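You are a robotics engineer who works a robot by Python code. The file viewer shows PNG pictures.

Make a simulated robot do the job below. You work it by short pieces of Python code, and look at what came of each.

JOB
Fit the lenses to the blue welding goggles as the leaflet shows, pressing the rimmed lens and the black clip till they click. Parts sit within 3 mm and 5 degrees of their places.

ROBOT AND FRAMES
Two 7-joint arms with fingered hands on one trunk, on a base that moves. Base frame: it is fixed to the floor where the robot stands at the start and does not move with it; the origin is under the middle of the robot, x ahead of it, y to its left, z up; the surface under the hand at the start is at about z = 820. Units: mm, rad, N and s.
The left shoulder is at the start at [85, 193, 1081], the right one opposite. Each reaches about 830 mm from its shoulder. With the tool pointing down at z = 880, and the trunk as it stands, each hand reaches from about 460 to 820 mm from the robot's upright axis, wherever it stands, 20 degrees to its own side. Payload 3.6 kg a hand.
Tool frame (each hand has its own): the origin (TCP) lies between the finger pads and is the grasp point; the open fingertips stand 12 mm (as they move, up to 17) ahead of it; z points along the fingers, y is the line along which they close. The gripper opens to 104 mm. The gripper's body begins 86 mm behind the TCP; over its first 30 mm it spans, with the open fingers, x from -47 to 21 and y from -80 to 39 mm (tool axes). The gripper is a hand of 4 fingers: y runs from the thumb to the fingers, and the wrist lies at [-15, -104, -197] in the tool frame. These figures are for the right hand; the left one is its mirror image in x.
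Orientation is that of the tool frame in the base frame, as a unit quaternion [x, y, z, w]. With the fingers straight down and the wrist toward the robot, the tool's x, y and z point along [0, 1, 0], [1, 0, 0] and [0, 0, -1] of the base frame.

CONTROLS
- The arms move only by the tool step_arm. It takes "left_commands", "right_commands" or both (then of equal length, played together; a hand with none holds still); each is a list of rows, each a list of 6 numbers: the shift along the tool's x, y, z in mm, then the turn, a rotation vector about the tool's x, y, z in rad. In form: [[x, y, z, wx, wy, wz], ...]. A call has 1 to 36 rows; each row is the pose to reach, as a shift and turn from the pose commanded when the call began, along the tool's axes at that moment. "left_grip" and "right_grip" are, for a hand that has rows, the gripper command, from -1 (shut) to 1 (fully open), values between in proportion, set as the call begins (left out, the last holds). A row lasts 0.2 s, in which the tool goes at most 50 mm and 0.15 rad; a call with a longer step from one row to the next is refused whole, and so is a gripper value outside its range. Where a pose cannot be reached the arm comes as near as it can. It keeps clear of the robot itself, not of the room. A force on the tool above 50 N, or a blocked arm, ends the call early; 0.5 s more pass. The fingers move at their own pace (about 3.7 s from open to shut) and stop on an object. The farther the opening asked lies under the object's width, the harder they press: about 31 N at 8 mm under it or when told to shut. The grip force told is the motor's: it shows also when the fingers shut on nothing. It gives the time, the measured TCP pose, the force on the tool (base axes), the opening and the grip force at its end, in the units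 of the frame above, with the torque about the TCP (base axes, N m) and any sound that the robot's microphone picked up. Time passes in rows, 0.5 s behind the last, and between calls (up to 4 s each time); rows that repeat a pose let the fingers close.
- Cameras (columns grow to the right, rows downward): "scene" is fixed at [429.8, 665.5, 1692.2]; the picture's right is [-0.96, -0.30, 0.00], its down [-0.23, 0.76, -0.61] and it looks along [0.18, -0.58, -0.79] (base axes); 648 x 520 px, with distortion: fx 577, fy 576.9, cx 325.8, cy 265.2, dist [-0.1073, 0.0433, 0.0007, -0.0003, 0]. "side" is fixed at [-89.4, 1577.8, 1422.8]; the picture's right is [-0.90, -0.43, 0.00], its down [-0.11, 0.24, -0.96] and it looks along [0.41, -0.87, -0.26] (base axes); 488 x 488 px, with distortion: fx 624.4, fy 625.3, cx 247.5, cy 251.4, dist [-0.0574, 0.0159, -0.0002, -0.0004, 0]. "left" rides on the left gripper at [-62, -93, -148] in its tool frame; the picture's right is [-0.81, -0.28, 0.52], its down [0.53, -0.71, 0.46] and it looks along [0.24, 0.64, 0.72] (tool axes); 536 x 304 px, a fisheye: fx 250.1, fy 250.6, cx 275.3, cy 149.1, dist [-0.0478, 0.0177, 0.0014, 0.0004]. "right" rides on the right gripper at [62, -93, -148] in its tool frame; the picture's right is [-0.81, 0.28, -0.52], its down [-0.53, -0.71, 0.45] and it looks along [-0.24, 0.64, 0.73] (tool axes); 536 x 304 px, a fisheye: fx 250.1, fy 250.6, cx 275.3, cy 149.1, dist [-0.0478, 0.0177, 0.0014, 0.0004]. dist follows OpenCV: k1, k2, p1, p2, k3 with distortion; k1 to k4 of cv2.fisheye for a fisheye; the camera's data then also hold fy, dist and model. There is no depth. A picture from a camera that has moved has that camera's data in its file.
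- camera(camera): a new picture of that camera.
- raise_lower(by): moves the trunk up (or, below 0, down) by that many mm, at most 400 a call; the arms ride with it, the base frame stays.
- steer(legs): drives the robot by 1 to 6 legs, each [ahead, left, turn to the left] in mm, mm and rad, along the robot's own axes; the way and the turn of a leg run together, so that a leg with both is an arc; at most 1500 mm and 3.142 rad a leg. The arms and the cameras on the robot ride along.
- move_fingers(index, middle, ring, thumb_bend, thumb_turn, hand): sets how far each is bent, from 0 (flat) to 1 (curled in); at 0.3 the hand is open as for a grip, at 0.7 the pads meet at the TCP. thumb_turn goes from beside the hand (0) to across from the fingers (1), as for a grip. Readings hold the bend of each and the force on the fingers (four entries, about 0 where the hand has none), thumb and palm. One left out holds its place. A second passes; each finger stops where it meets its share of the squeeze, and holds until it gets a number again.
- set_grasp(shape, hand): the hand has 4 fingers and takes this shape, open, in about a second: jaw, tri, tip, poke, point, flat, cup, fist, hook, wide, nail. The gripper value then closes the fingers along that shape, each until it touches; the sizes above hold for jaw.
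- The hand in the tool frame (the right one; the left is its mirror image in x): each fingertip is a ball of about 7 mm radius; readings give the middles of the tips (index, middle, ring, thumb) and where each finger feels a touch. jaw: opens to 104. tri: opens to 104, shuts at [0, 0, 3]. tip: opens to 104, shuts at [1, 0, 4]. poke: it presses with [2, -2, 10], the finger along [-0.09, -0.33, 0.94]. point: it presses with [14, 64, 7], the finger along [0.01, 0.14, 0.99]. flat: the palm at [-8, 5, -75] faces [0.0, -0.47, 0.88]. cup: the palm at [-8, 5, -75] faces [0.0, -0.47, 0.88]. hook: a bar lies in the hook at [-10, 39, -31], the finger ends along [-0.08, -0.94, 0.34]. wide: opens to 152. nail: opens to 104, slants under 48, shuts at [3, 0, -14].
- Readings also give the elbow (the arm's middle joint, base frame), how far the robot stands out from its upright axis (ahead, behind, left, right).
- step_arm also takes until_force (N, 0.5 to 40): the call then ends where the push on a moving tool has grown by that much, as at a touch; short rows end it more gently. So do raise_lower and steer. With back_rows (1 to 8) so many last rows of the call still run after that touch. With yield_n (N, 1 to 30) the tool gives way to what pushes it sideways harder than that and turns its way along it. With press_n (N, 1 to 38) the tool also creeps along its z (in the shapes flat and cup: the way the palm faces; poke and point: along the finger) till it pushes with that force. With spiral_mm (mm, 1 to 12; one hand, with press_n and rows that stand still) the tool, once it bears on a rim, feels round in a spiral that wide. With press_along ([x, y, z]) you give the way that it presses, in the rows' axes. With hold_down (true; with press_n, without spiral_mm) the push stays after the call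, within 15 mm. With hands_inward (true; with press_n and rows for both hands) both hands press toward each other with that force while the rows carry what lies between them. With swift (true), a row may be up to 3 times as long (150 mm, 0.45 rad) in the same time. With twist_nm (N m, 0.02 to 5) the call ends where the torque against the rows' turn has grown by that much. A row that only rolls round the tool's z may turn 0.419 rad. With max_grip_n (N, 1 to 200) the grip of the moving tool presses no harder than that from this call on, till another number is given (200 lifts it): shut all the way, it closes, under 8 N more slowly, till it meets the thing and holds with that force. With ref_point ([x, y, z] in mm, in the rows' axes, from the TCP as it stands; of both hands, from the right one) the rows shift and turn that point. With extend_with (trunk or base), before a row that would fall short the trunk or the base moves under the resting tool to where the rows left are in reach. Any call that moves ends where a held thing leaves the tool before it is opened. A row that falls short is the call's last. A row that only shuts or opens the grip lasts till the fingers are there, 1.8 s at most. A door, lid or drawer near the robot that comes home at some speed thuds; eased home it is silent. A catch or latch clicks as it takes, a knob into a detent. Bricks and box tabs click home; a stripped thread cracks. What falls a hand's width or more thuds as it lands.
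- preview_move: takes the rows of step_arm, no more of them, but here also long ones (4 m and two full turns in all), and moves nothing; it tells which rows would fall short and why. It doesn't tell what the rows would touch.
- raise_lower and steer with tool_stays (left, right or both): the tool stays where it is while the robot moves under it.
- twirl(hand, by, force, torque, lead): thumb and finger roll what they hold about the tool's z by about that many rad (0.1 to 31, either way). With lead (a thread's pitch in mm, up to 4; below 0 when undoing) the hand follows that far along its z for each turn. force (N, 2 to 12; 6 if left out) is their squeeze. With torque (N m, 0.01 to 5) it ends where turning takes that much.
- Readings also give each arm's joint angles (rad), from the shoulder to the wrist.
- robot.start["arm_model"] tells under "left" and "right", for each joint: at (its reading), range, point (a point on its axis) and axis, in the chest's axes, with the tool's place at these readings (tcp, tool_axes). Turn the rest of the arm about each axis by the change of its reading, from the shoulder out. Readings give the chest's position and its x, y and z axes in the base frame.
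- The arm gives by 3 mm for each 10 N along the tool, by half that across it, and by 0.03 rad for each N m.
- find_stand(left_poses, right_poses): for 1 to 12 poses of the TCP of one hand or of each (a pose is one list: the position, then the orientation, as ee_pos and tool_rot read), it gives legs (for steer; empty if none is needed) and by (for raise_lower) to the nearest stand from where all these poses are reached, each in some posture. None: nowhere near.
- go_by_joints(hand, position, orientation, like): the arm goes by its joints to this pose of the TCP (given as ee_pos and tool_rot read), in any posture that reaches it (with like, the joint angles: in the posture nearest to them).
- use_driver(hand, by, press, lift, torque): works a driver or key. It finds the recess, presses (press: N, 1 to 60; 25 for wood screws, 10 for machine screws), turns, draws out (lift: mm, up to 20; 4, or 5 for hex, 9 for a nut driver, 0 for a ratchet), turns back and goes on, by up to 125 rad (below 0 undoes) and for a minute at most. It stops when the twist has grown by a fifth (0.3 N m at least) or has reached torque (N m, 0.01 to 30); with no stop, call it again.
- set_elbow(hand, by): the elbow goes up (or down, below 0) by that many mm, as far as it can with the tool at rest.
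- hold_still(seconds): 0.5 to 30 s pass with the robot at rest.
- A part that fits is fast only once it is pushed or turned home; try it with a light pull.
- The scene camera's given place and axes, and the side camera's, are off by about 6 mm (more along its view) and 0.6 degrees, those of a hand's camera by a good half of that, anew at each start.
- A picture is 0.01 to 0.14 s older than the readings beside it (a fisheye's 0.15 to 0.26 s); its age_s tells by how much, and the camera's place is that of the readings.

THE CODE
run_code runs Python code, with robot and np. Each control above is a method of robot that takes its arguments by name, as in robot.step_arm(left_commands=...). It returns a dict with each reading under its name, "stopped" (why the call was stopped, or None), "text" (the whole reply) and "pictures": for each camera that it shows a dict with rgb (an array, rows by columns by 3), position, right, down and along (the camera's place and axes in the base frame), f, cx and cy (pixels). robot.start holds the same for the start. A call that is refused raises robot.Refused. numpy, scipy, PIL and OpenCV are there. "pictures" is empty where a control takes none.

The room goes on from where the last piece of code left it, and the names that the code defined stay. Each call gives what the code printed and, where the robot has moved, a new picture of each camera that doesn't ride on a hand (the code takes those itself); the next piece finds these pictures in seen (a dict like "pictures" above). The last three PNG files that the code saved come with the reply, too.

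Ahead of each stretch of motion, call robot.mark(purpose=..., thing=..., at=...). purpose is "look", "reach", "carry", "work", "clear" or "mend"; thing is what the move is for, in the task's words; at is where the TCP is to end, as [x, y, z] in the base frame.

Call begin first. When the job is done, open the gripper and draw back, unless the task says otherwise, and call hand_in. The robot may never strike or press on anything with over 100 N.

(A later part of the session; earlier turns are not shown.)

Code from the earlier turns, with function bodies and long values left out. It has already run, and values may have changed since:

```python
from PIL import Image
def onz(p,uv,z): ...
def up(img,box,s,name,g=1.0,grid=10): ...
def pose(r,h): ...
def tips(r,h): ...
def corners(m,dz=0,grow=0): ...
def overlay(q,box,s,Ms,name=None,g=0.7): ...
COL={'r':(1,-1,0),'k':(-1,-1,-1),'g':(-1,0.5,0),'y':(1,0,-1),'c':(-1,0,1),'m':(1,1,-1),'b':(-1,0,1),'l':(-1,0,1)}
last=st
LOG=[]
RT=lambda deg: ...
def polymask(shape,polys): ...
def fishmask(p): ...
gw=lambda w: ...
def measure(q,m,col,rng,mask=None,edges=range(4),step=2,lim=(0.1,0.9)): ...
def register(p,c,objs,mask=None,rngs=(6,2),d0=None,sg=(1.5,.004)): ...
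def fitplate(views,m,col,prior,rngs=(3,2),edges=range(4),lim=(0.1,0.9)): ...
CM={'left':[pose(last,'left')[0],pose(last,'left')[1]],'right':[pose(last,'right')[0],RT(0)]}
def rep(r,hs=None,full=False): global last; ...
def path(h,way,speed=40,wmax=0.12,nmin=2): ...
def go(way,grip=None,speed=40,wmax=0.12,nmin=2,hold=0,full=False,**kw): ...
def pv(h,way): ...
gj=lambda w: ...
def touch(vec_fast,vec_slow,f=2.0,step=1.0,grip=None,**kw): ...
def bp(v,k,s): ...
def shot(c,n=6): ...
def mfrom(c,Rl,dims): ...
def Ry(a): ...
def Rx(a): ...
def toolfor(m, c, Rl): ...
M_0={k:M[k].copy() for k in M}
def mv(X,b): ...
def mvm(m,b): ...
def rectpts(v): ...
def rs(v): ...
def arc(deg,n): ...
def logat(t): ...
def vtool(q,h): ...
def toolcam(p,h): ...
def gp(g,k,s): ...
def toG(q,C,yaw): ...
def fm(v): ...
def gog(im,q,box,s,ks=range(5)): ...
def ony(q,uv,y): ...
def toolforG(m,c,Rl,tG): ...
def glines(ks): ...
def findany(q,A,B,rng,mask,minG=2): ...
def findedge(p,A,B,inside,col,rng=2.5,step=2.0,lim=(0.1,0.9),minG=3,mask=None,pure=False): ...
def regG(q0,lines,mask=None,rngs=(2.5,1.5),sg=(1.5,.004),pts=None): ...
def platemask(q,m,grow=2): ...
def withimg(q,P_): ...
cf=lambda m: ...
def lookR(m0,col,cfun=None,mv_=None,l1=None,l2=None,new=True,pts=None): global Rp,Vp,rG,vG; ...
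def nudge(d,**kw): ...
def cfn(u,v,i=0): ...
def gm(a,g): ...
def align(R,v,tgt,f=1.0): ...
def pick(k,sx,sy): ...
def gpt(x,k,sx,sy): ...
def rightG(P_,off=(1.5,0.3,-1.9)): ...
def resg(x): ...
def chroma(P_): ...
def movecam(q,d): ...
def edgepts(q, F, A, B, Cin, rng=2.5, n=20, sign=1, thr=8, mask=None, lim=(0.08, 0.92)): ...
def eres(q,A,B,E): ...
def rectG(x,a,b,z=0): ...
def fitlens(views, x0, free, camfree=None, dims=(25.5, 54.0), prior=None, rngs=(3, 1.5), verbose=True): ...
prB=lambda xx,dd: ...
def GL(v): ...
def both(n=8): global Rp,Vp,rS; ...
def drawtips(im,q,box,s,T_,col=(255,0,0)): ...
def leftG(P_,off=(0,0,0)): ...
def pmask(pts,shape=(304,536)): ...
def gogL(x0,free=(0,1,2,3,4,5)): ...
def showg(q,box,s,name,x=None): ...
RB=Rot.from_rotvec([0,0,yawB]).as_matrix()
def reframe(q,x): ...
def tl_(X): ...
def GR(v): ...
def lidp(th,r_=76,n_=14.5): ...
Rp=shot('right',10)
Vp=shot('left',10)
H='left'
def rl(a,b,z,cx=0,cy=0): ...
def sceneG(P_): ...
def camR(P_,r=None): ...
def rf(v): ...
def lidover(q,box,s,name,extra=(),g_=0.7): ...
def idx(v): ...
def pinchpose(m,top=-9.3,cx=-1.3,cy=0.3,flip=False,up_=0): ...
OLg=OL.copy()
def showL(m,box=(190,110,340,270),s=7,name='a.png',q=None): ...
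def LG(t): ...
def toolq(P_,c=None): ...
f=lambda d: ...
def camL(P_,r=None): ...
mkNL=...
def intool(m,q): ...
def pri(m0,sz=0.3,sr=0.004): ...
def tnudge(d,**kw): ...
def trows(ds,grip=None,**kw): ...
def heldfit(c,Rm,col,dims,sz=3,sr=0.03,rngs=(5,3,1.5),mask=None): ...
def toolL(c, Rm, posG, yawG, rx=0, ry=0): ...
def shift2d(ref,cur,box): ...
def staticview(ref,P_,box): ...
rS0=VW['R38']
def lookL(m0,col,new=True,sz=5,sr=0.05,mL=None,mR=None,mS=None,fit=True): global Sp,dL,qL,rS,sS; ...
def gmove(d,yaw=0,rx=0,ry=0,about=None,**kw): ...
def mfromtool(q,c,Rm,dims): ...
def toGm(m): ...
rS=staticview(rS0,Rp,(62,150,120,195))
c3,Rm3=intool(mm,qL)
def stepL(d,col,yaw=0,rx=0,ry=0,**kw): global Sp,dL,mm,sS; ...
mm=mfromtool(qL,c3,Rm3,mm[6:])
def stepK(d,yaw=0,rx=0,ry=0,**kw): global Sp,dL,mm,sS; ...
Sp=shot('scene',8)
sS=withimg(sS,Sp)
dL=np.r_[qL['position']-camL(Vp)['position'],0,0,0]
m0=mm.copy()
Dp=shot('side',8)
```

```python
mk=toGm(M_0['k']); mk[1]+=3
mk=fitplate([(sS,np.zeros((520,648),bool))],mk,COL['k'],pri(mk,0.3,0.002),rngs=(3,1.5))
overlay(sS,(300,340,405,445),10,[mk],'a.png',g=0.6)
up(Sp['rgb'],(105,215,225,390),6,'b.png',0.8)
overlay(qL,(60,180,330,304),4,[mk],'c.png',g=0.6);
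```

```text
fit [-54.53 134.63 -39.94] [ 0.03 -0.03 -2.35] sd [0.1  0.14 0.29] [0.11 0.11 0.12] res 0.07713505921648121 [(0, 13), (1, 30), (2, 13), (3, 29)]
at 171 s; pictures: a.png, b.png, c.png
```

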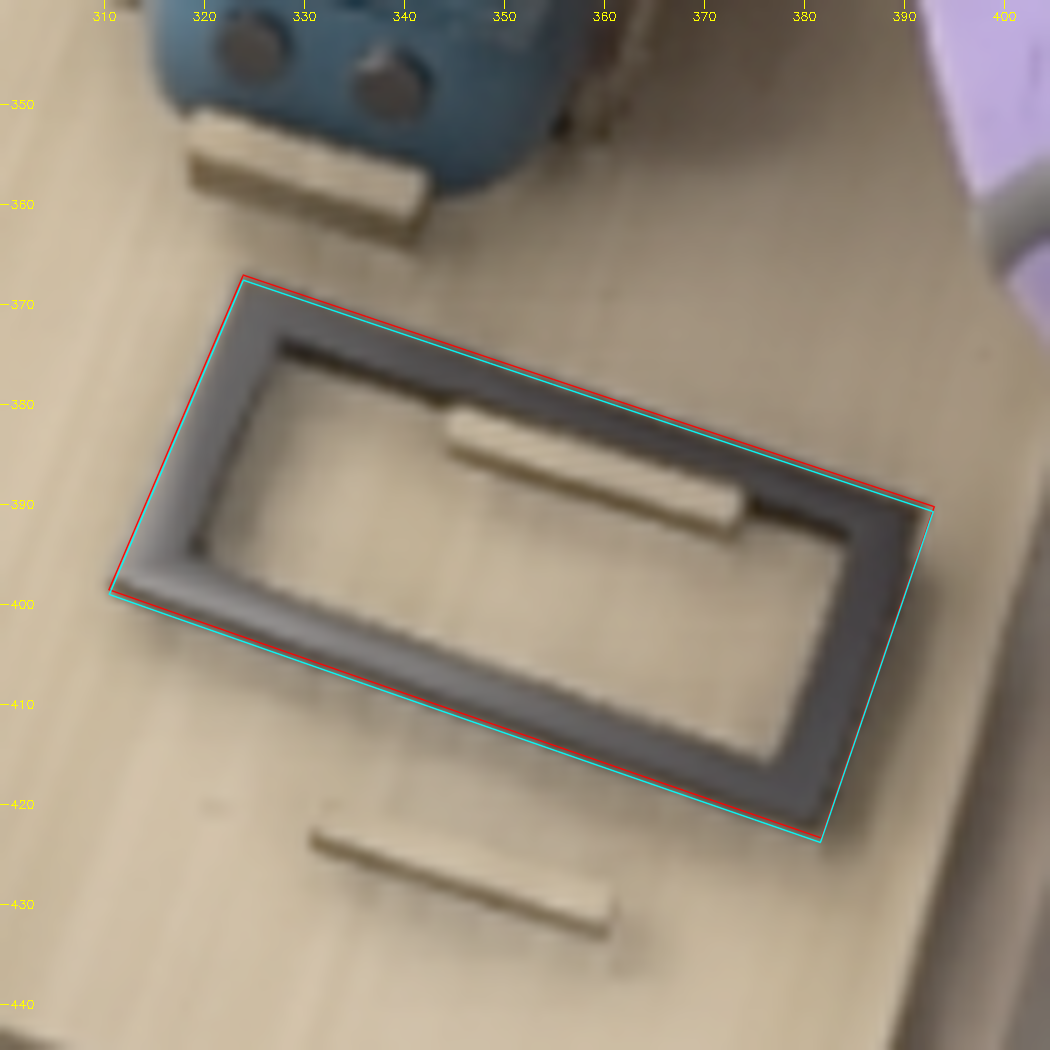

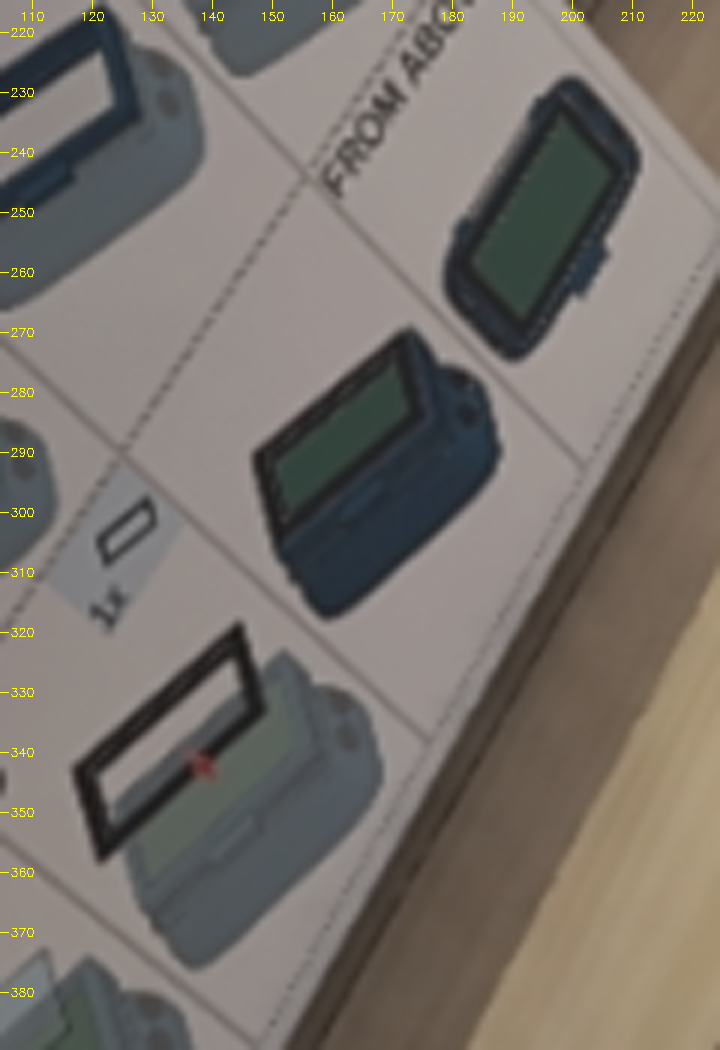

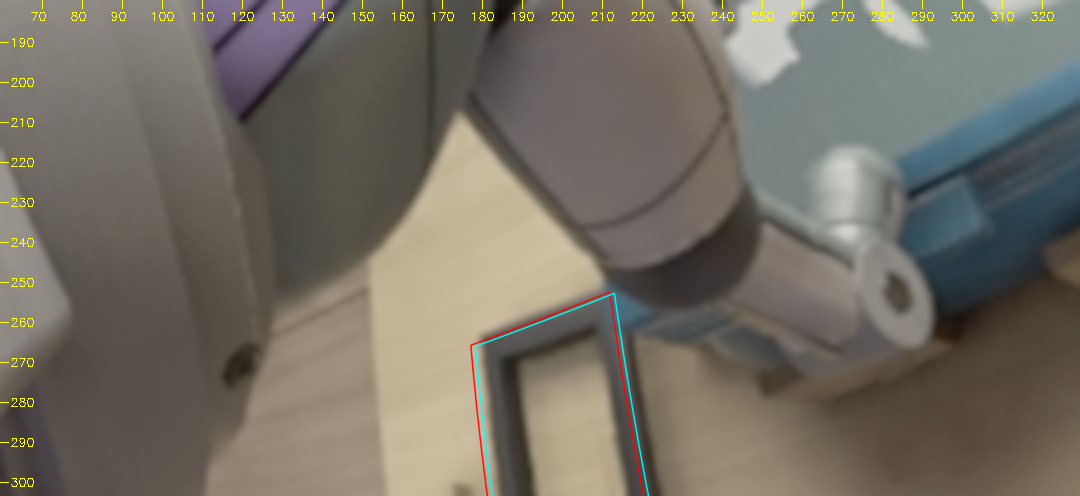

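```python
seenk=set()
for l in LOG:
    for h in('left','right'):
        t=l[h+'_fingertips']; key=(h,l[h+'_shape'],round(l[h+'_gripper_width']),round(t[0][1]),round(t[0][2]),round(t[3][1]),round(t[3][2]))
        if key in seenk or l[h+'_shape']=='poke': continue
        seenk.add(key); tc=l.get(h+'_touch')
        print(l['clock'],h[0],l[h+'_shape'],l[h+'_gripper_width'],l[h+'_grasp_force'],t[0],t[3],l[h+'_bend'],[l[h+'_finger forces'][i] for i in(0,4)],None if tc is None else (tc[0],tc[3]))
for uv in [(327.5,373.5),(385,393),(376.5,416),(318.5,395)]: print(onz(sS,np.array([uv],float),-39.9))
for uv in [(344,384),(372.5,394),(330.5,424.5),(360,434),(318.5,358),(341,364.5)]: print('base',onz(sS,np.array([uv],float),-45.8))
```

```text
0.9 l wide 149.3 0.1 [-5.8, 81.9, -14.4] [0.0, -83.2, -14.5] [0.15, 0.18, 0.16, 0.0, 1.0] [0.1, 0.0] None
0.9 r jaw 103.7 0.1 [5.8, 58.2, 2.7] [-0.3, -58.9, 2.4] [0.3, 0.3, 0.3, 0.3, 0.97] [0.0, 0.0] None
4.7 l wide 119.7 0.0 [-6.7, 66.6, -1.4] [0.0, -69.1, -3.0] [0.26, 0.25, 0.24, 0.03, 0.97] [0.0, 0.0] None
7.2 l wide 117.4 6.5 [-5.9, 63.6, -0.6] [0.3, -59.0, 0.5] [0.29, 0.27, 0.26, 0.38, 0.97] [0.1, 0.1] None
8.1 l wide 114.1 6.0 [-6.1, 61.0, 0.1] [0.2, -59.5, 1.1] [0.3, 0.28, 0.29, 0.38, 0.97] [1.4, 2.6] ([-6.1, 55.5, 0.4], [-0.6, -52.8, 0.7])
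10.1 l wide 97.0 0.0 [-5.7, 54.2, 3.3] [0.3, -55.2, 3.3] [0.33, 0.33, 0.33, 0.33, 0.99] [0.1, 0.1] None
11.0 l wide 95.3 0.0 [-5.7, 54.2, 3.3] [0.0, -55.3, 1.9] [0.33, 0.33, 0.33, 0.34, 0.98] [0.1, 0.0] None
11.0 r tip 97.5 0.1 [0.0, 58.2, 1.7] [-0.3, -58.9, 2.4] [0.31, 0.9, 0.92, 0.3, 0.97] [0.0, 0.0] None
14.9 r tip 61.8 0.1 [0.5, 37.0, 4.1] [0.2, -37.8, 3.1] [0.46, 0.93, 0.95, 0.46, 1.0] [0.0, 0.0] None
18.9 r tip 45.6 7.9 [0.1, 30.4, 3.6] [-0.3, -30.6, 2.7] [0.52, 1.0, 1.0, 0.53, 1.0] [8.0, 8.3] ([-0.1, 25.0, 4.1], [0.1, -26.0, 4.1])
20.0 r tip 34.6 0.0 [0.1, 26.5, 4.0] [0.3, -26.6, 3.1] [0.55, 0.95, 0.97, 0.56, 1.0] [0.0, 0.0] None
21.1 r nail 90.8 0.0 [-0.5, 56.9, 2.4] [-0.3, -58.0, 1.9] [0.32, 0.93, 0.95, 0.35, 0.98] [0.1, 0.0] None
22.8 r nail 57.1 0.0 [0.5, 32.4, -7.0] [0.1, -34.0, -7.8] [0.55, 0.93, 0.96, 0.38, 1.0] [0.0, 0.1] None
25.5 r nail 68.2 0.0 [0.1, 41.2, 1.4] [-2.5, -42.3, -0.8] [0.45, 0.93, 0.95, 0.41, 1.0] [0.0, 0.1] None
27.8 r nail 57.7 1.4 [0.3, 32.4, -6.4] [0.3, -33.2, -7.1] [0.55, 0.99, 1.0, 0.37, 1.0] [1.0, 1.1] ([3.4, 30.4, 1.8], [-2.9, -31.4, 1.1])
28.8 r nail 45.1 0.1 [1.2, 29.3, -14.7] [1.3, -29.8, -13.8] [0.61, 0.93, 0.95, 0.4, 1.0] [0.0, 0.0] None
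32.1 r nail 50.6 0.0 [0.1, 32.6, -11.7] [1.1, -33.2, -13.7] [0.58, 0.93, 0.95, 0.38, 1.0] [0.0, 0.1] None
33.8 r nail 50.1 0.0 [0.1, 32.6, -11.7] [1.1, -33.2, -13.7] [0.58, 0.93, 0.95, 0.38, 1.0] [0.1, 0.6] (None, [-0.7, -27.5, -5.4])
35.1 r nail 50.5 0.1 [0.1, 32.6, -11.7] [-0.6, -33.6, -12.0] [0.58, 0.93, 0.95, 0.38, 1.0] [0.0, 3.6] (None, [-2.9, -29.1, -3.9])
36.1 r nail 50.6 0.0 [0.1, 32.6, -11.7] [1.4, -34.2, -13.1] [0.58, 0.93, 0.95, 0.38, 1.0] [5.0, 0.0] ([3.8, 35.2, -7.9], None)
38.0 r nail 44.1 4.8 [1.7, 29.8, -13.5] [1.2, -29.1, -14.8] [0.61, 0.99, 1.0, 0.41, 1.0] [7.4, 4.8] ([-3.3, 25.5, -7.5], [-2.4, -24.8, -7.0])
39.3 r nail 46.1 5.1 [1.4, 31.3, -12.7] [1.9, -28.8, -15.2] [0.6, 0.99, 1.0, 0.42, 1.0] [5.8, 5.8] ([-2.8, 26.9, -7.3], [-2.1, -23.3, -7.0])
43.8 r nail 26.3 4.6 [2.3, 19.0, -14.8] [1.9, -18.8, -16.0] [0.72, 0.99, 1.0, 0.5, 1.0] [0.1, 0.1] (None, None)
45.7 r nail 30.6 0.0 [1.5, 21.3, -13.8] [1.3, -22.5, -14.4] [0.7, 0.93, 0.95, 0.5, 1.0] [0.0, 0.1] None
47.2 r nail 43.2 0.1 [0.8, 27.5, -14.4] [1.8, -29.4, -14.7] [0.63, 0.93, 0.95, 0.41, 1.0] [0.0, 0.0] None
51.0 r nail 49.2 0.1 [1.0, 32.5, -12.9] [0.8, -31.8, -14.3] [0.59, 0.93, 0.95, 0.38, 1.0] [0.0, 0.0] None
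53.0 r nail 45.8 5.1 [1.1, 30.3, -13.2] [2.5, -30.2, -13.6] [0.6, 0.99, 1.0, 0.41, 1.0] [6.4, 6.6] ([0.7, 26.9, -8.2], [0.1, -23.8, -8.2])
62.6 r nail 44.0 4.7 [0.6, 29.5, -14.4] [0.9, -29.9, -13.5] [0.61, 1.0, 1.0, 0.4, 1.0] [5.1, 4.9] ([-2.9, 26.2, -8.3], [-0.8, -24.9, -7.8])
64.9 r nail 50.6 0.1 [-0.1, 33.1, -10.9] [1.1, -32.6, -12.8] [0.57, 1.0, 1.0, 0.38, 1.0] [0.8, 0.1] ([0.0, 57.0, -25.6], None)
66.8 r nail 49.8 0.1 [0.5, 32.5, -11.9] [1.1, -32.6, -12.8] [0.58, 0.93, 0.95, 0.38, 1.0] [0.0, 0.0] None
77.0 l wide 139.7 0.2 [-5.9, 75.5, -8.3] [-0.5, -77.1, -9.5] [0.2, 0.2, 0.18, 0.0, 1.0] [0.0, 0.1] None
80.5 l wide 118.5 11.7 [-6.4, 66.2, -1.7] [0.2, -69.2, -3.8] [0.26, 0.27, 0.26, 0.0, 0.98] [8.5, 14.2] ([-6.2, 60.2, -7.0], [0.6, -63.8, -7.5])
82.6 l wide 117.2 11.7 [-6.4, 66.2, -1.7] [0.2, -69.2, -3.8] [0.26, 0.27, 0.26, 0.0, 0.98] [8.4, 13.1] ([-7.7, 60.6, -6.2], [-0.8, -64.3, -6.3])
86.4 l wide 119.1 11.9 [-6.3, 65.9, -0.6] [1.4, -69.1, -4.0] [0.27, 0.27, 0.27, 0.0, 0.98] [7.7, 17.0] ([-6.6, 61.0, -5.5], [0.4, -63.7, -7.4])
89.2 l wide 116.2 11.3 [-6.6, 64.7, -0.4] [-0.1, -70.3, -4.0] [0.26, 0.27, 0.27, 0.0, 0.97] [6.7, 14.6] ([-5.8, 58.5, -6.1], [0.0, -65.3, -7.2])
91.4 l wide 116.1 12.5 [-6.6, 64.7, -0.4] [-0.4, -71.1, -4.0] [0.26, 0.27, 0.27, 0.0, 0.97] [5.8, 17.4] ([-6.5, 58.9, -6.0], [-0.5, -65.4, -7.0])
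94.0 l wide 116.8 11.9 [-5.3, 65.9, -0.5] [-0.6, -70.3, -3.5] [0.26, 0.27, 0.27, 0.0, 0.97] [6.0, 19.1] ([-6.9, 58.4, -5.8], [-0.5, -65.0, -6.6])
95.2 l wide 140.3 0.1 [-5.4, 75.6, -8.5] [0.9, -77.8, -9.6] [0.2, 0.2, 0.19, 0.0, 1.0] [0.0, 0.0] None
98.0 l wide 138.4 0.1 [-6.1, 76.1, -9.7] [0.0, -76.7, -8.4] [0.2, 0.2, 0.18, 0.0, 1.0] [0.0, 0.0] None
115.5 l nail 91.2 0.1 [0.5, 57.9, 2.2] [-1.7, -59.2, 1.1] [0.31, 0.9, 0.93, 0.36, 0.97] [0.1, 0.1] None
121.4 l nail 69.0 0.1 [-0.2, 40.7, 0.9] [0.7, -42.0, 0.6] [0.45, 0.93, 0.95, 0.42, 1.0] [0.1, 0.0] None
123.9 l nail 69.0 0.1 [1.2, 41.7, 0.7] [-1.4, -41.9, 0.0] [0.44, 0.93, 0.95, 0.42, 1.0] [1.4, 1.2] ([-2.0, 45.2, 8.8], [2.8, -45.2, 9.4])
125.9 l nail 66.9 0.0 [-0.1, 40.9, 0.7] [0.2, -42.5, -0.1] [0.45, 0.93, 0.95, 0.4, 1.0] [0.0, 0.0] None
128.4 l nail 50.1 0.0 [-1.5, 31.4, -12.4] [-1.2, -33.1, -12.5] [0.58, 0.93, 0.95, 0.38, 1.0] [0.0, 0.1] None
129.6 l nail 53.7 0.1 [0.6, 33.9, -9.9] [0.1, -35.7, -10.8] [0.55, 0.93, 0.95, 0.38, 1.0] [0.0, 0.1] None
132.7 l nail 52.7 5.2 [-0.7, 30.5, -11.4] [-0.2, -30.8, -12.4] [0.59, 0.98, 1.0, 0.38, 1.0] [1.8, 2.9] ([-0.4, 24.3, -9.0], [0.8, -26.4, -6.7])
134.9 l nail 41.2 0.0 [-0.9, 28.0, -13.0] [-1.7, -29.5, -14.3] [0.63, 0.96, 0.98, 0.4, 1.0] [0.1, 0.1] None
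136.5 l nail 53.1 0.0 [0.4, 33.9, -9.7] [0.3, -34.8, -11.1] [0.56, 0.93, 0.95, 0.38, 1.0] [0.0, 1.1] (None, [3.4, -30.8, -2.1])
137.6 l nail 52.2 4.8 [-1.5, 29.8, -10.9] [-0.1, -30.4, -12.5] [0.6, 0.98, 0.99, 0.38, 1.0] [1.4, 2.8] ([-1.1, 24.8, -6.4], [0.6, -26.3, -6.6])
138.7 l nail 53.9 0.0 [0.5, 33.1, -8.6] [0.0, -33.4, -10.0] [0.56, 0.95, 0.97, 0.38, 1.0] [0.0, 0.0] None
139.4 l nail 48.2 0.0 [-1.6, 32.2, -14.5] [-1.5, -32.3, -14.0] [0.59, 0.93, 0.95, 0.38, 1.0] [0.1, 0.0] None
141.9 l nail 45.1 4.7 [-1.0, 31.2, -14.2] [-1.3, -30.3, -15.1] [0.61, 0.98, 1.0, 0.41, 1.0] [5.3, 5.9] ([1.9, 26.8, -8.1], [1.4, -24.4, -8.4])
145.5 l nail 44.8 5.5 [-1.0, 31.2, -14.2] [-1.9, -29.0, -14.6] [0.61, 0.99, 1.0, 0.41, 1.0] [4.6, 4.6] ([2.7, 27.3, -7.5], [1.7, -23.7, -6.7])
155.1 l nail 48.5 0.0 [-1.0, 30.9, -12.4] [-1.7, -31.5, -14.0] [0.59, 0.99, 1.0, 0.39, 1.0] [0.1, 3.1] (None, [1.8, -26.1, -5.1])
158.4 l nail 48.9 0.2 [-1.0, 30.9, -12.4] [-0.8, -32.2, -13.9] [0.59, 0.93, 0.95, 0.38, 1.0] [0.1, 0.1] None
160.9 l nail 43.9 4.9 [-0.7, 30.1, -13.6] [-1.2, -30.2, -14.9] [0.61, 0.98, 1.0, 0.4, 1.0] [5.1, 5.9] ([2.4, 26.3, -7.9], [-2.0, -24.6, -9.1])
162.6 l nail 43.9 5.2 [-0.7, 30.1, -13.6] [-0.9, -29.1, -13.8] [0.61, 1.0, 1.0, 0.4, 1.0] [4.7, 4.9] ([3.0, 25.8, -7.7], [-1.0, -25.6, -7.4])
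170.5 l nail 49.6 0.0 [-1.3, 32.4, -12.8] [-1.4, -33.4, -13.6] [0.59, 0.97, 0.99, 0.38, 1.0] [0.0, 2.6] (None, [2.9, -27.2, -4.8])
[[ -5.85 111.64 -39.9 ]]
[[-104.31  115.89  -39.9 ]]
[[-101.87  157.89  -39.9 ]]
[[ -4.21 152.4  -39.9 ]]
base [[-36.39 118.41 -45.8 ]]
base [[-85.32 121.01 -45.8 ]]
base [[-37.17 191.32 -45.8 ]]
base [[-85.3  191.82 -45.8 ]]
base [[ 18.5   86.14 -45.8 ]]
base [[-21.    85.97 -45.8 ]]
at 171 s; pictures: none, as the robot has not moved
```

```python
for l in LOG:
    if l['clock']<67:
        h='left' if l['clock']<10.5 else 'right'
        p,R=pose(l,h)
        print(l['clock'],h[0],l[h+'_shape'],p,R[:,2].round(2),l[h+'_ft_force'],l[h+'_gripper_width'],l[h+'_finger forces'],l.get(h+'_touch'),l['stopped'],{k:v for k,v in l.items() if 'sound' in k or 'heard' in k})
up(Dp['rgb'],(215,270,305,345),11,'a.png',0.6);
up(Rp['rgb'],(0,20,80,100),11,'b.png',0.6);
```

```text
0.9 l wide [ 407.9  299.6 1148.7] [-0.  0. -1.] [-0.1, 0.0, -0.2] 149.3 [0.1, 0.0, 0.0, 0.0, 0.0, 0.1] None None {}
4.7 l wide [681.8 -20.3 884.5] [ 0. -0. -1.] [0.0, 0.9, 0.2] 119.7 [0.0, 0.0, 0.0, 0.1, 0.0, 0.0] None None {}
6.4 l wide [681.4 -19.8 833.7] [ 0.01 -0.   -1.  ] [-0.4, 0.4, 1.6] 120.1 [0.0, 1.8, 0.1, 0.0, 0.0, 0.1] [None, [9.0, 71.8, 5.2], None, None] None {}
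7.2 l wide [682.1 -19.5 841.2] [ 0.  0. -1.] [0.3, 0.0, -0.4] 117.4 [0.1, 0.0, 0.1, 0.0, 0.1, 0.0] None None {}
8.1 l wide [682.  -19.8 841.6] [ 0.  0. -1.] [-0.1, 0.3, 0.0] 114.1 [1.4, 0.0, 1.3, 0.0, 2.6, 0.1] [[-6.1, 55.5, 0.4], None, [27.0, 55.4, 1.6], [-0.6, -52.8, 0.7]] None {}
10.1 l wide [601.9  -6.9 912.6] [ 0. -0. -1.] [-0.4, -0.9, 0.2] 97.0 [0.1, 0.1, 0.1, 0.0, 0.1, 0.0] None stopped in row 9 (left hand): the held thing left the tool; the commanded pose is now the measured one {}
11.0 r tip [ 514.4  -49.1 1122.8] [ 0.  0. -1.] [-0.3, 0.5, 0.6] 97.5 [0.0, 0.0, 0.0, 0.0, 0.0, 0.1] None None {}
14.9 r tip [636.3 -19.9 868.5] [ 0.06 -0.07 -1.  ] [0.1, 0.8, -0.1] 61.8 [0.0, 0.1, 0.0, 0.0, 0.0, 0.1] None None {}
17.2 r tip [636.5 -20.4 841.1] [ 0.05 -0.07 -1.  ] [0.3, -0.2, -0.3] 61.9 [0.1, 0.0, 0.0, 0.1, 0.4, 0.1] [None, None, None, [4.1, -42.8, 11.4]] stopped in row 9 (right hand): the force on the tool changed by as much as was asked; the commanded pose now lies on the row's line, as far along as the tool got {}
18.9 r tip [636.4 -20.3 841.3] [ 0.05 -0.07 -1.  ] [0.5, -1.0, 0.8] 45.6 [8.0, 0.1, 0.0, 0.0, 8.3, 0.0] [[-0.1, 25.0, 4.1], None, None, [0.1, -26.0, 4.1]] None {}
20.0 r tip [636.7 -21.5 861.7] [ 0.06 -0.07 -1.  ] [0.3, 1.2, -0.2] 34.6 [0.0, 0.0, 0.1, 0.1, 0.0, 0.0] None stopped in row 4 (right hand): the held thing left the tool; the commanded pose is now the measured one {}
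21.1 r nail [636.7 -21.5 861.8] [ 0.06 -0.07 -1.  ] [-1.3, 0.1, -0.1] 90.8 [0.1, 0.0, 0.0, 0.0, 0.0, 0.0] None None {}
22.8 r nail [640.4 -17.7 855.8] [ 0.06 -0.07 -1.  ] [-0.3, -0.3, 0.0] 57.1 [0.0, 0.0, 0.0, 0.0, 0.1, 0.1] None None {}
25.5 r nail [646.1 -25.  840.3] [ 0.06 -0.07 -1.  ] [0.4, 0.4, 0.3] 68.2 [0.0, 0.0, 0.0, 0.0, 0.1, 0.1] None stopped in row 10 (right hand): the force on the tool changed by as much as was asked; the commanded pose now lies on the row's line, as far along as the tool got {}
27.8 r nail [629.2 -18.2 830.6] [ 0.05 -0.07 -1.  ] [-1.0, 0.7, 2.6] 57.7 [1.0, 0.1, 0.0, 0.0, 1.1, 0.0] [[3.4, 30.4, 1.8], None, None, [-2.9, -31.4, 1.1]] None {}
28.8 r nail [628.9 -18.5 829.9] [ 0.05 -0.07 -1.  ] [0.2, -0.3, 0.8] 45.1 [0.0, 0.0, 0.0, 0.1, 0.0, 0.0] None stopped in row 1 (right hand): the held thing left the tool; the commanded pose is now the measured one {}
32.1 r nail [631.6 -21.2 831.9] [ 0.01  0.   -1.  ] [-0.7, -0.6, 0.1] 50.6 [0.0, 0.0, 0.0, 0.1, 0.1, 0.1] None None {}
33.8 r nail [631.6 -19.8 825.2] [ 0.01  0.   -1.  ] [-0.3, -0.1, 1.0] 50.1 [0.1, 0.0, 0.0, 0.1, 0.6, 0.1] [None, None, None, [-0.7, -27.5, -5.4]] stopped in row 6 (right hand): the force on the tool changed by as much as was asked; the commanded pose now lies on the row's line, as far along as the tool got {}
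34.3 r nail [631.6 -19.9 825. ] [ 0.01  0.   -1.  ] [-0.9, -0.3, 4.3] 50.1 [0.1, 0.1, 0.0, 0.0, 4.3, 0.0] [None, None, None, [-3.6, -29.6, -4.8]] None {}
35.1 r nail [631.5 -20.  825.1] [-0.  0. -1.] [0.0, 0.6, 2.9] 50.5 [0.0, 0.0, 0.0, 0.0, 3.6, 0.1] [None, None, None, [-2.9, -29.1, -3.9]] None {}
36.1 r nail [632.  -19.9 825.5] [-0.01 -0.01 -1.  ] [-0.7, -0.6, 5.2] 50.6 [5.0, 0.0, 0.0, 0.1, 0.0, 0.0] [[3.8, 35.2, -7.9], None, None, None] None {}
38.0 r nail [632.2 -19.6 824.1] [-0.02 -0.01 -1.  ] [0.4, -1.4, 2.3] 44.1 [7.4, 0.0, 0.0, 0.1, 4.8, 0.0] [[-3.3, 25.5, -7.5], None, None, [-2.4, -24.8, -7.0]] None {}
39.3 r nail [632.6 -19.5 838.9] [-0.02 -0.01 -1.  ] [-0.3, -0.5, 0.3] 46.1 [5.8, 0.0, 0.0, 0.1, 5.8, 0.0] [[-2.8, 26.9, -7.3], None, None, [-2.1, -23.3, -7.0]] None {}
40.5 r nail [631.1 -21.  852.5] [-0.02 -0.01 -1.  ] [0.3, -1.0, -1.3] 46.1 [5.9, 0.1, 0.0, 0.0, 5.7, 0.0] [[-2.4, 26.3, -6.4], None, None, [-1.9, -24.2, -6.7]] None {}
43.8 r nail [533.9  51.7 892.8] [-0.01  0.09 -1.  ] [0.3, -1.4, 0.6] 26.3 [0.1, 0.1, 0.9, 0.0, 0.1, 0.0] [None, None, [-24.2, 17.0, -29.8], None] stopped in row 13 (right hand): the held thing left the tool; the commanded pose is now the measured one {}
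45.7 r nail [533.4  47.3 878.7] [-0.    0.27 -0.96] [0.0, 0.5, 0.2] 30.6 [0.0, 0.1, 0.0, 0.1, 0.1, 0.0] None None {}
47.2 r nail [539.6  38.8 845. ] [-0.    0.03 -1.  ] [0.9, -0.1, -0.2] 43.2 [0.0, 0.0, 0.1, 0.0, 0.0, 0.0] None None {}
49.6 r nail [539.8  38.5 838.4] [-0.    0.03 -1.  ] [-0.3, 0.0, -0.2] 43.2 [0.3, 0.0, 0.0, 0.0, 0.2, 0.1] None stopped in row 9 (right hand): the force on the tool changed by as much as was asked; the commanded pose now lies on the row's line, as far along as the tool got {}
51.0 r nail [540.1  39.5 836.7] [-0.    0.03 -1.  ] [0.6, 0.0, 0.3] 49.2 [0.0, 0.0, 0.1, 0.0, 0.0, 0.0] None None {}
51.4 r nail [540.4  39.  835.9] [-0.    0.03 -1.  ] [-0.4, -0.1, 0.5] 49.1 [0.1, 0.1, 0.0, 0.0, 0.5, 0.0] [None, None, None, [1.3, -25.4, -9.2]] None {}
53.0 r nail [540.2  39.  836.2] [-0.    0.03 -1.  ] [0.8, -0.3, 1.4] 45.8 [6.4, 0.0, 0.0, 0.0, 6.6, 0.1] [[0.7, 26.9, -8.2], None, None, [0.1, -23.8, -8.2]] None {}
54.3 r nail [541.6  38.  851. ] [-0.    0.03 -1.  ] [-0.2, 0.8, 0.5] 45.8 [5.2, 0.0, 0.1, 0.0, 5.1, 0.1] [[-3.6, 27.1, -6.9], None, None, [-1.1, -23.9, -8.2]] None {}
55.8 r nail [538.8  42.3 881.4] [-0.    0.03 -1.  ] [0.2, 0.2, -0.3] 45.8 [5.4, 0.0, 0.0, 0.1, 5.0, 0.0] [[-2.7, 26.8, -6.5], None, None, [-0.9, -23.8, -8.1]] None {}
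58.3 r nail [536.7 172.3 876.9] [-0.04  0.04 -1.  ] [0.1, -0.5, 0.2] 45.8 [5.4, 0.1, 0.0, 0.1, 5.0, 0.1] [[-3.3, 27.2, -7.3], None, None, [-1.0, -24.1, -7.9]] None {}
59.6 r nail [539.9 175.9 871.6] [-0.08  0.08 -0.99] [-0.2, 0.1, -0.4] 45.8 [5.2, 0.0, 0.0, 0.0, 5.0, 0.0] [[-3.4, 27.3, -7.4], None, None, [-0.8, -23.8, -8.0]] None {}
60.3 r nail [539.2 174.1 872.1] [-0.08  0.08 -0.99] [-0.2, 0.1, -0.1] 45.8 [5.3, 0.0, 0.0, 0.1, 4.9, 0.0] [[-3.1, 27.2, -6.8], None, None, [-1.6, -23.5, -8.4]] None {}
62.0 r nail [540.  172.8 870. ] [-0.08  0.08 -0.99] [-0.7, 0.4, -0.3] 45.8 [5.9, 0.1, 0.0, 0.0, 5.2, 0.0] [[-3.2, 27.1, -6.8], None, None, [-0.6, -23.4, -7.3]] stopped in row 5 (right hand): the force on the tool changed by as much as was asked; the commanded pose now lies on the row's line, as far along as the tool got {}
62.6 r nail [540.1 173.5 870. ] [-0.08  0.08 -0.99] [-0.3, -0.5, 1.9] 44.0 [5.1, 0.1, 0.0, 0.0, 4.9, 0.1] [[-2.9, 26.2, -8.3], None, None, [-0.8, -24.9, -7.8]] None {}
63.3 r nail [540.  173.5 870.1] [-0.08  0.08 -0.99] [0.7, -0.7, 2.9] 44.0 [5.6, 0.0, 0.0, 0.1, 4.8, 0.1] [[-2.8, 26.9, -7.8], None, None, [-0.7, -24.9, -8.0]] None {}
64.9 r nail [539.8 173.6 870.1] [-0.08  0.08 -0.99] [-1.1, 0.3, 1.2] 50.6 [0.8, 0.1, 0.0, 0.0, 0.1, 0.0] [[0.0, 57.0, -25.6], None, None, None] None {}
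66.8 r nail [527.5 174.4 895.6] [-0.08  0.08 -0.99] [-0.3, -1.0, 0.0] 49.8 [0.0, 0.1, 0.0, 0.0, 0.0, 0.1] None None {}
at 171 s; pictures: a.png, b.png
```

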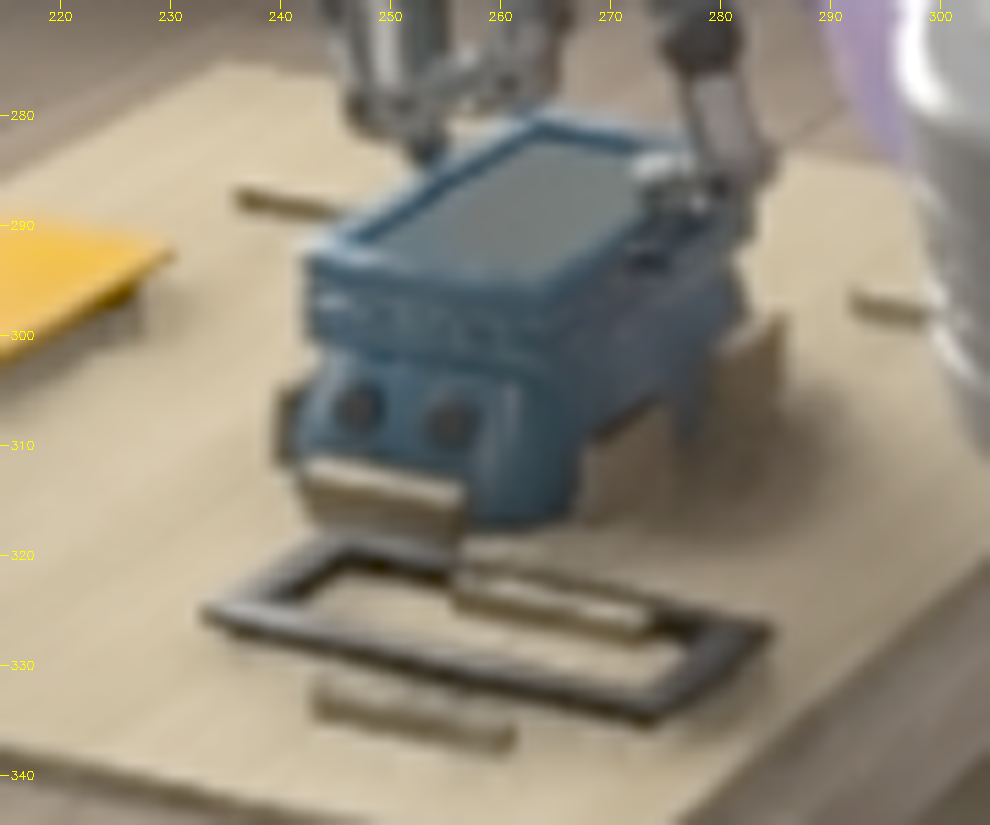

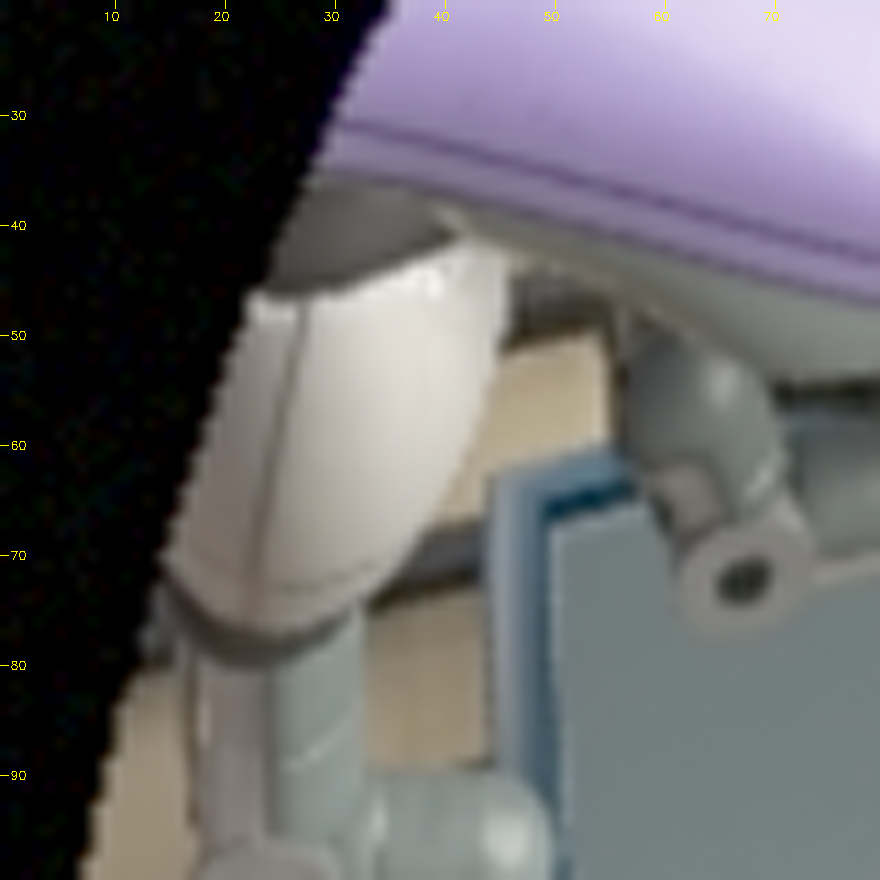

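```python
OL=OLg.copy()
mk[0]=-54.2
ph,Rh=pinchpose(mk,top=14,cx=1.0,cy=0)
print(ph,Rh.round(2),np.degrees(np.arctan2(Rh[1,1],Rh[0,1])))
p0,R0=CM[H]
way=[(p0+[0,0,16],R0),(np.array([545,175,912.]),RT(-35)),(np.array([518,250,895.]),RT(-82)),(ph,Rh)]
rows=path(H,way,30,0.12); print(len(rows)); print(robot.preview_move(left_commands=rows)['text'])
pv(H,[(ph-[0,0,22],Rh)])
```

```text
[512.9  264.28 849.26] [[ 1.   -0.07  0.  ]
 [-0.07 -1.    0.  ]
 [ 0.   -0.   -1.  ]] -93.89408456552485
19
every row is in reach
left fingertips at the last pose, as now bent (base frame): [[510.0, 232.0, 863.0], [523.0, 268.0, 903.0], [539.0, 269.0, 911.0], [515.0, 297.0, 864.0]]
every row is in reach
left fingertips at the last pose, as now bent (base frame): [[510.0, 232.0, 841.0], [523.0, 268.0, 881.0], [539.0, 269.0, 889.0], [515.0, 297.0, 842.0]]
at 171 s; pictures: scene, side
```

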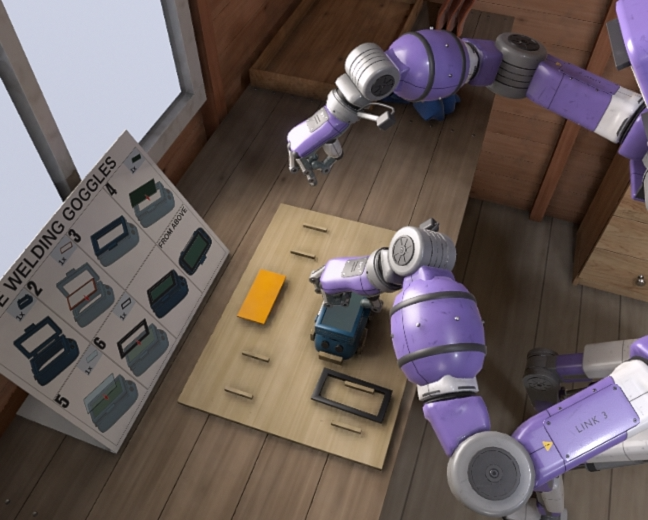

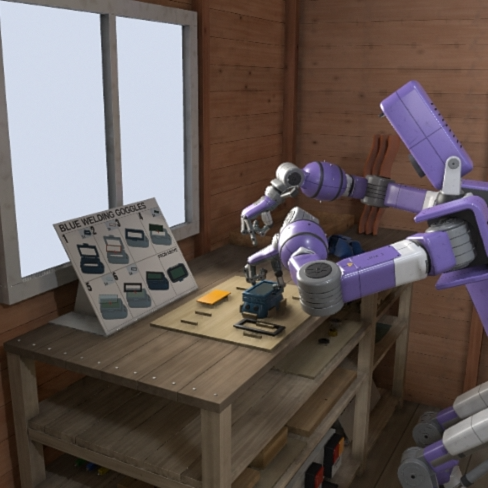

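```python
robot.mark(purpose='reach',thing='black clip',at=[float(ph[0]),float(ph[1]),830.])
way=[(p0+[0,0,20],R0),(np.array([545,178,920.]),RT(-35)),(np.array([517,255,900.]),RT(-84)),(ph,Rh)]
r=go(way,speed=28,hold=1)
both(); q=camL(Vp)
ml=fitplate([(q,mkNL)],mk,COL['k'],pri(mk,3,0.01),rngs=(6,3,1.5)); c,Rm=intool(ml,q); showL(ml,(190,100,400,290),5)
Image.fromarray(Vp['rgb']).resize((1072,608)).save('b.png')
rS=staticview(rS0,Rp,(62,150,120,195)); lidover(rS,(0,0,150,170),6,'c.png',[(corners(mk),(255,0,0))]);
```

```text
left t 174.9 stop None pos [514.3 264.4 851.9] yaw -94.01 z [0.002, 0.002, -1.0] F [1.4, -0.4, 0.1] w 49.3 g 0.1 ff [0.1, 0.0, 0.0, 0.1, 0.0, 0.0]
  tips [[-1.3, 32.4, -12.8], [8.5, -3.8, -48.0], [25.2, -7.0, -55.9], [-1.4, -33.4, -13.6]] bend [0.59, 0.93, 0.95, 0.38, 1.0] j [1.669, 0.998, -0.946, 1.468, 1.901, -1.532, -1.234]
fit [-56.24 134.75 -39.74] [-0.02 -0.98 -2.25] sd [0.04 0.44 0.87] [0.54 0.24 0.14] res 0.09715846936063069 [(1, 31), (2, 27), (3, 38)]
plate top centre in tool [-2.46  0.21 16.43] u [1.0, -0.004, -0.015] v [-0.004, -1.0, 0.002] TCP [-53.81 134.82 -23.3 ]
static shift [-0.34 -0.15]
at 175 s; pictures: scene, side, a.png, b.png, c.png
```

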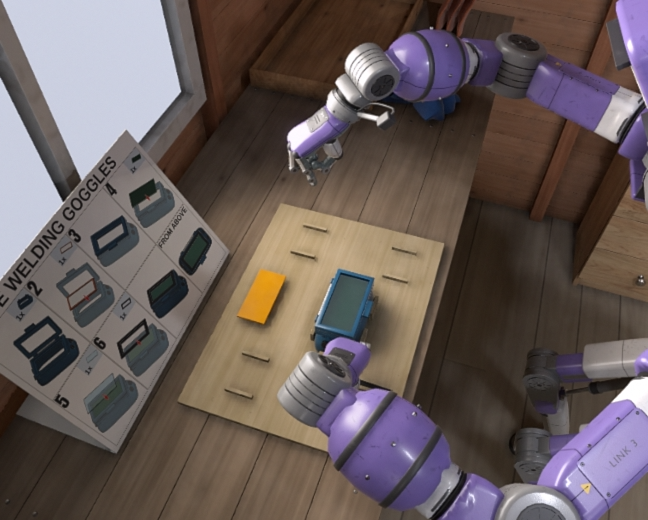

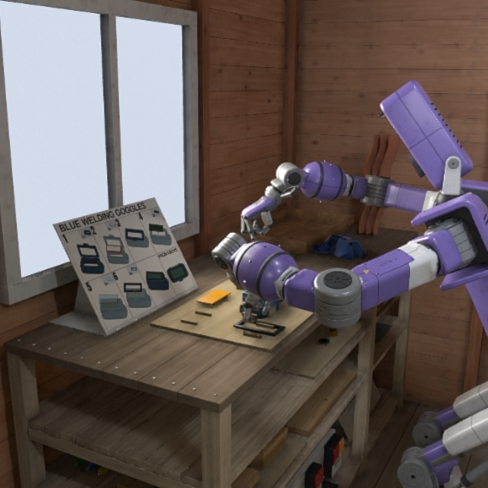

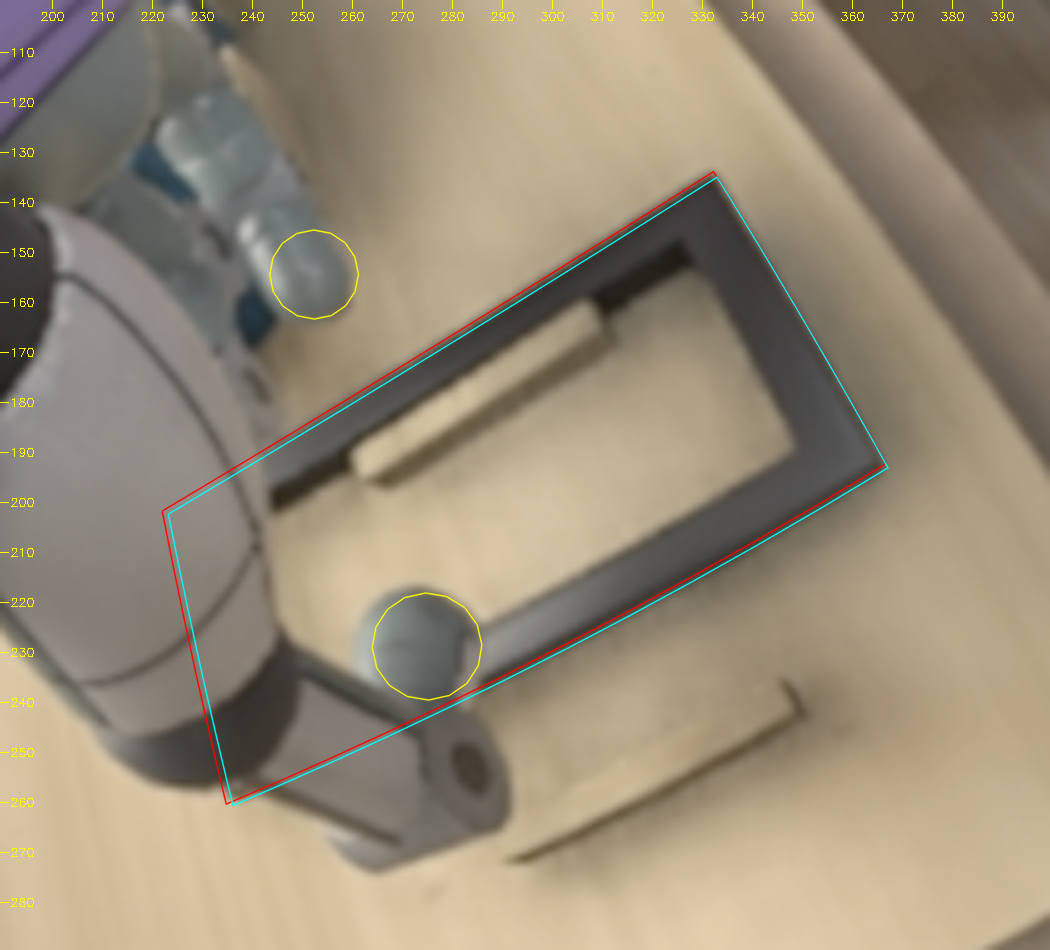

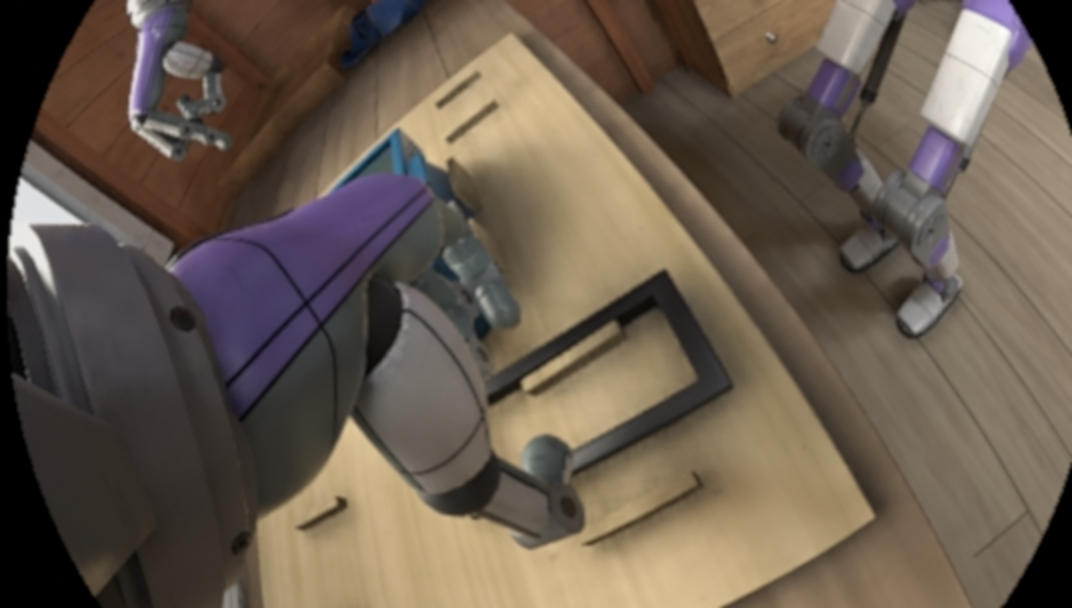

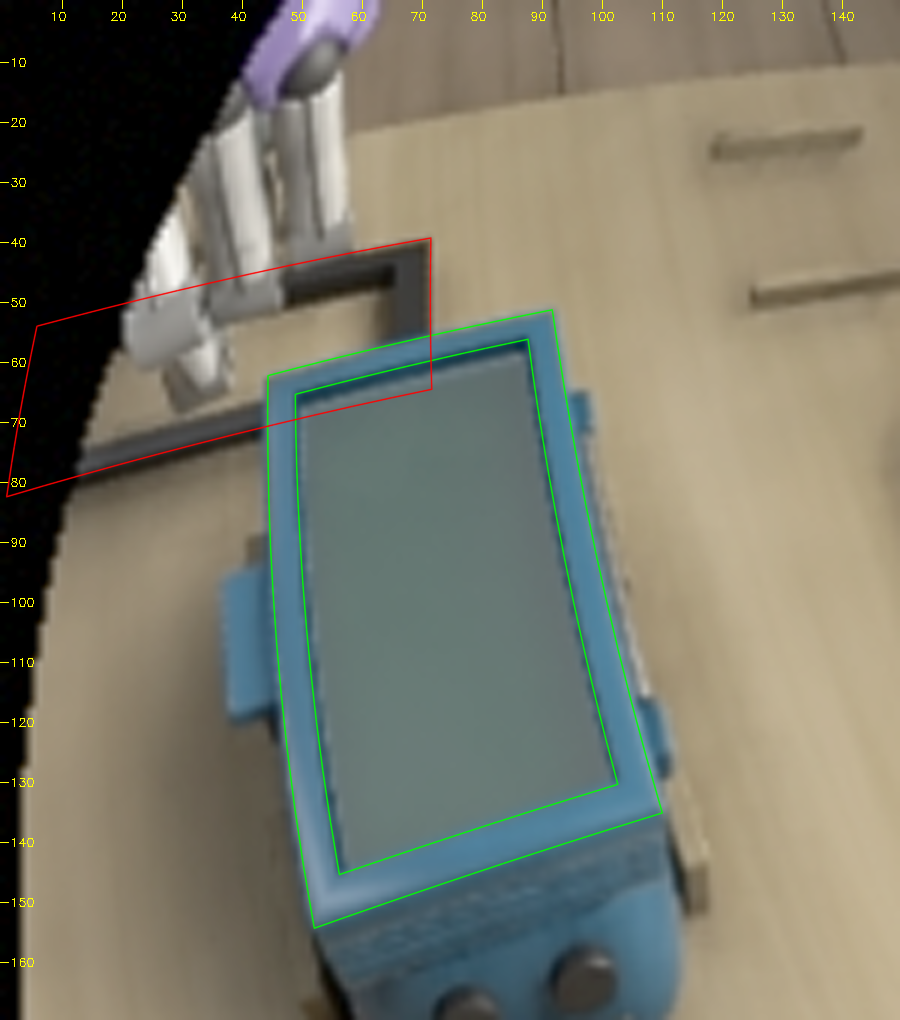

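```python
qk1=q; mk1=ml.copy(); lk1=last
d=np.array([-3.3,0.5,14.5])
r=trows([d*.3,d*.65,d*.9,d,d],grip=gj(53.5))
both(); q=camL(Vp); m0=mfromtool(q,c-d,Rm,ml[6:])
ml=fitplate([(q,mkNL)],m0,COL['k'],pri(m0,3,0.01),rngs=(3,1.5)); c,Rm=intool(ml,q); showL(ml,(210,100,380,280),6)
Dp=shot('side',8); up(Dp['rgb'],(215,270,305,345),11,'b.png',0.6)
rS=staticview(rS0,Rp,(62,150,120,195)); im=lidover(rS,(0,25,80,105),12,None,[(corners(mk),(255,0,0))])
TG=(tips(last,'left')-OL)@RB; print(TG); Image.fromarray(drawtips(im,rS,(0,25,80,105),12,TG[[0,3]],(255,255,0))).save('c.png')
```

```text
left t 176.1 stop None pos [510.  263.8 836.6] yaw -93.78 z [0.0, 0.002, -1.0] F [0.2, 0.9, 0.7] w 53.7 g 0.0 ff [0.0, 0.0, 0.0, 0.0, 0.0, 0.0]
  tips [[-0.3, 33.8, -10.4], [8.5, -3.8, -48.0], [25.2, -7.0, -55.9], [-0.2, -34.2, -10.7]] bend [0.55, 0.93, 0.95, 0.38, 1.0] j [1.632, 1.009, -0.946, 1.485, 1.894, -1.501, -1.246]
fit [-55.89 134.04 -37.77] [-0.21 -0.7  -1.78] sd [0.04 0.5  0.87] [0.54 0.25 0.13] res 0.07518213608430344 [(1, 25), (2, 28), (3, 27)]
plate top centre in tool [ 2.2  -0.03 -0.83] u [1.0, -0.008, -0.012] v [-0.008, -1.0, 0.005] TCP [-58.09 134.1  -38.6 ]
static shift [-0.31 -0.11]
[[-59.72 100.32 -28.27]
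 [-49.45 137.47   9.41]
 [-32.64 140.    17.31]
 [-56.96 168.26 -27.83]]
at 176 s; pictures: scene, side, a.png, b.png, c.png
```

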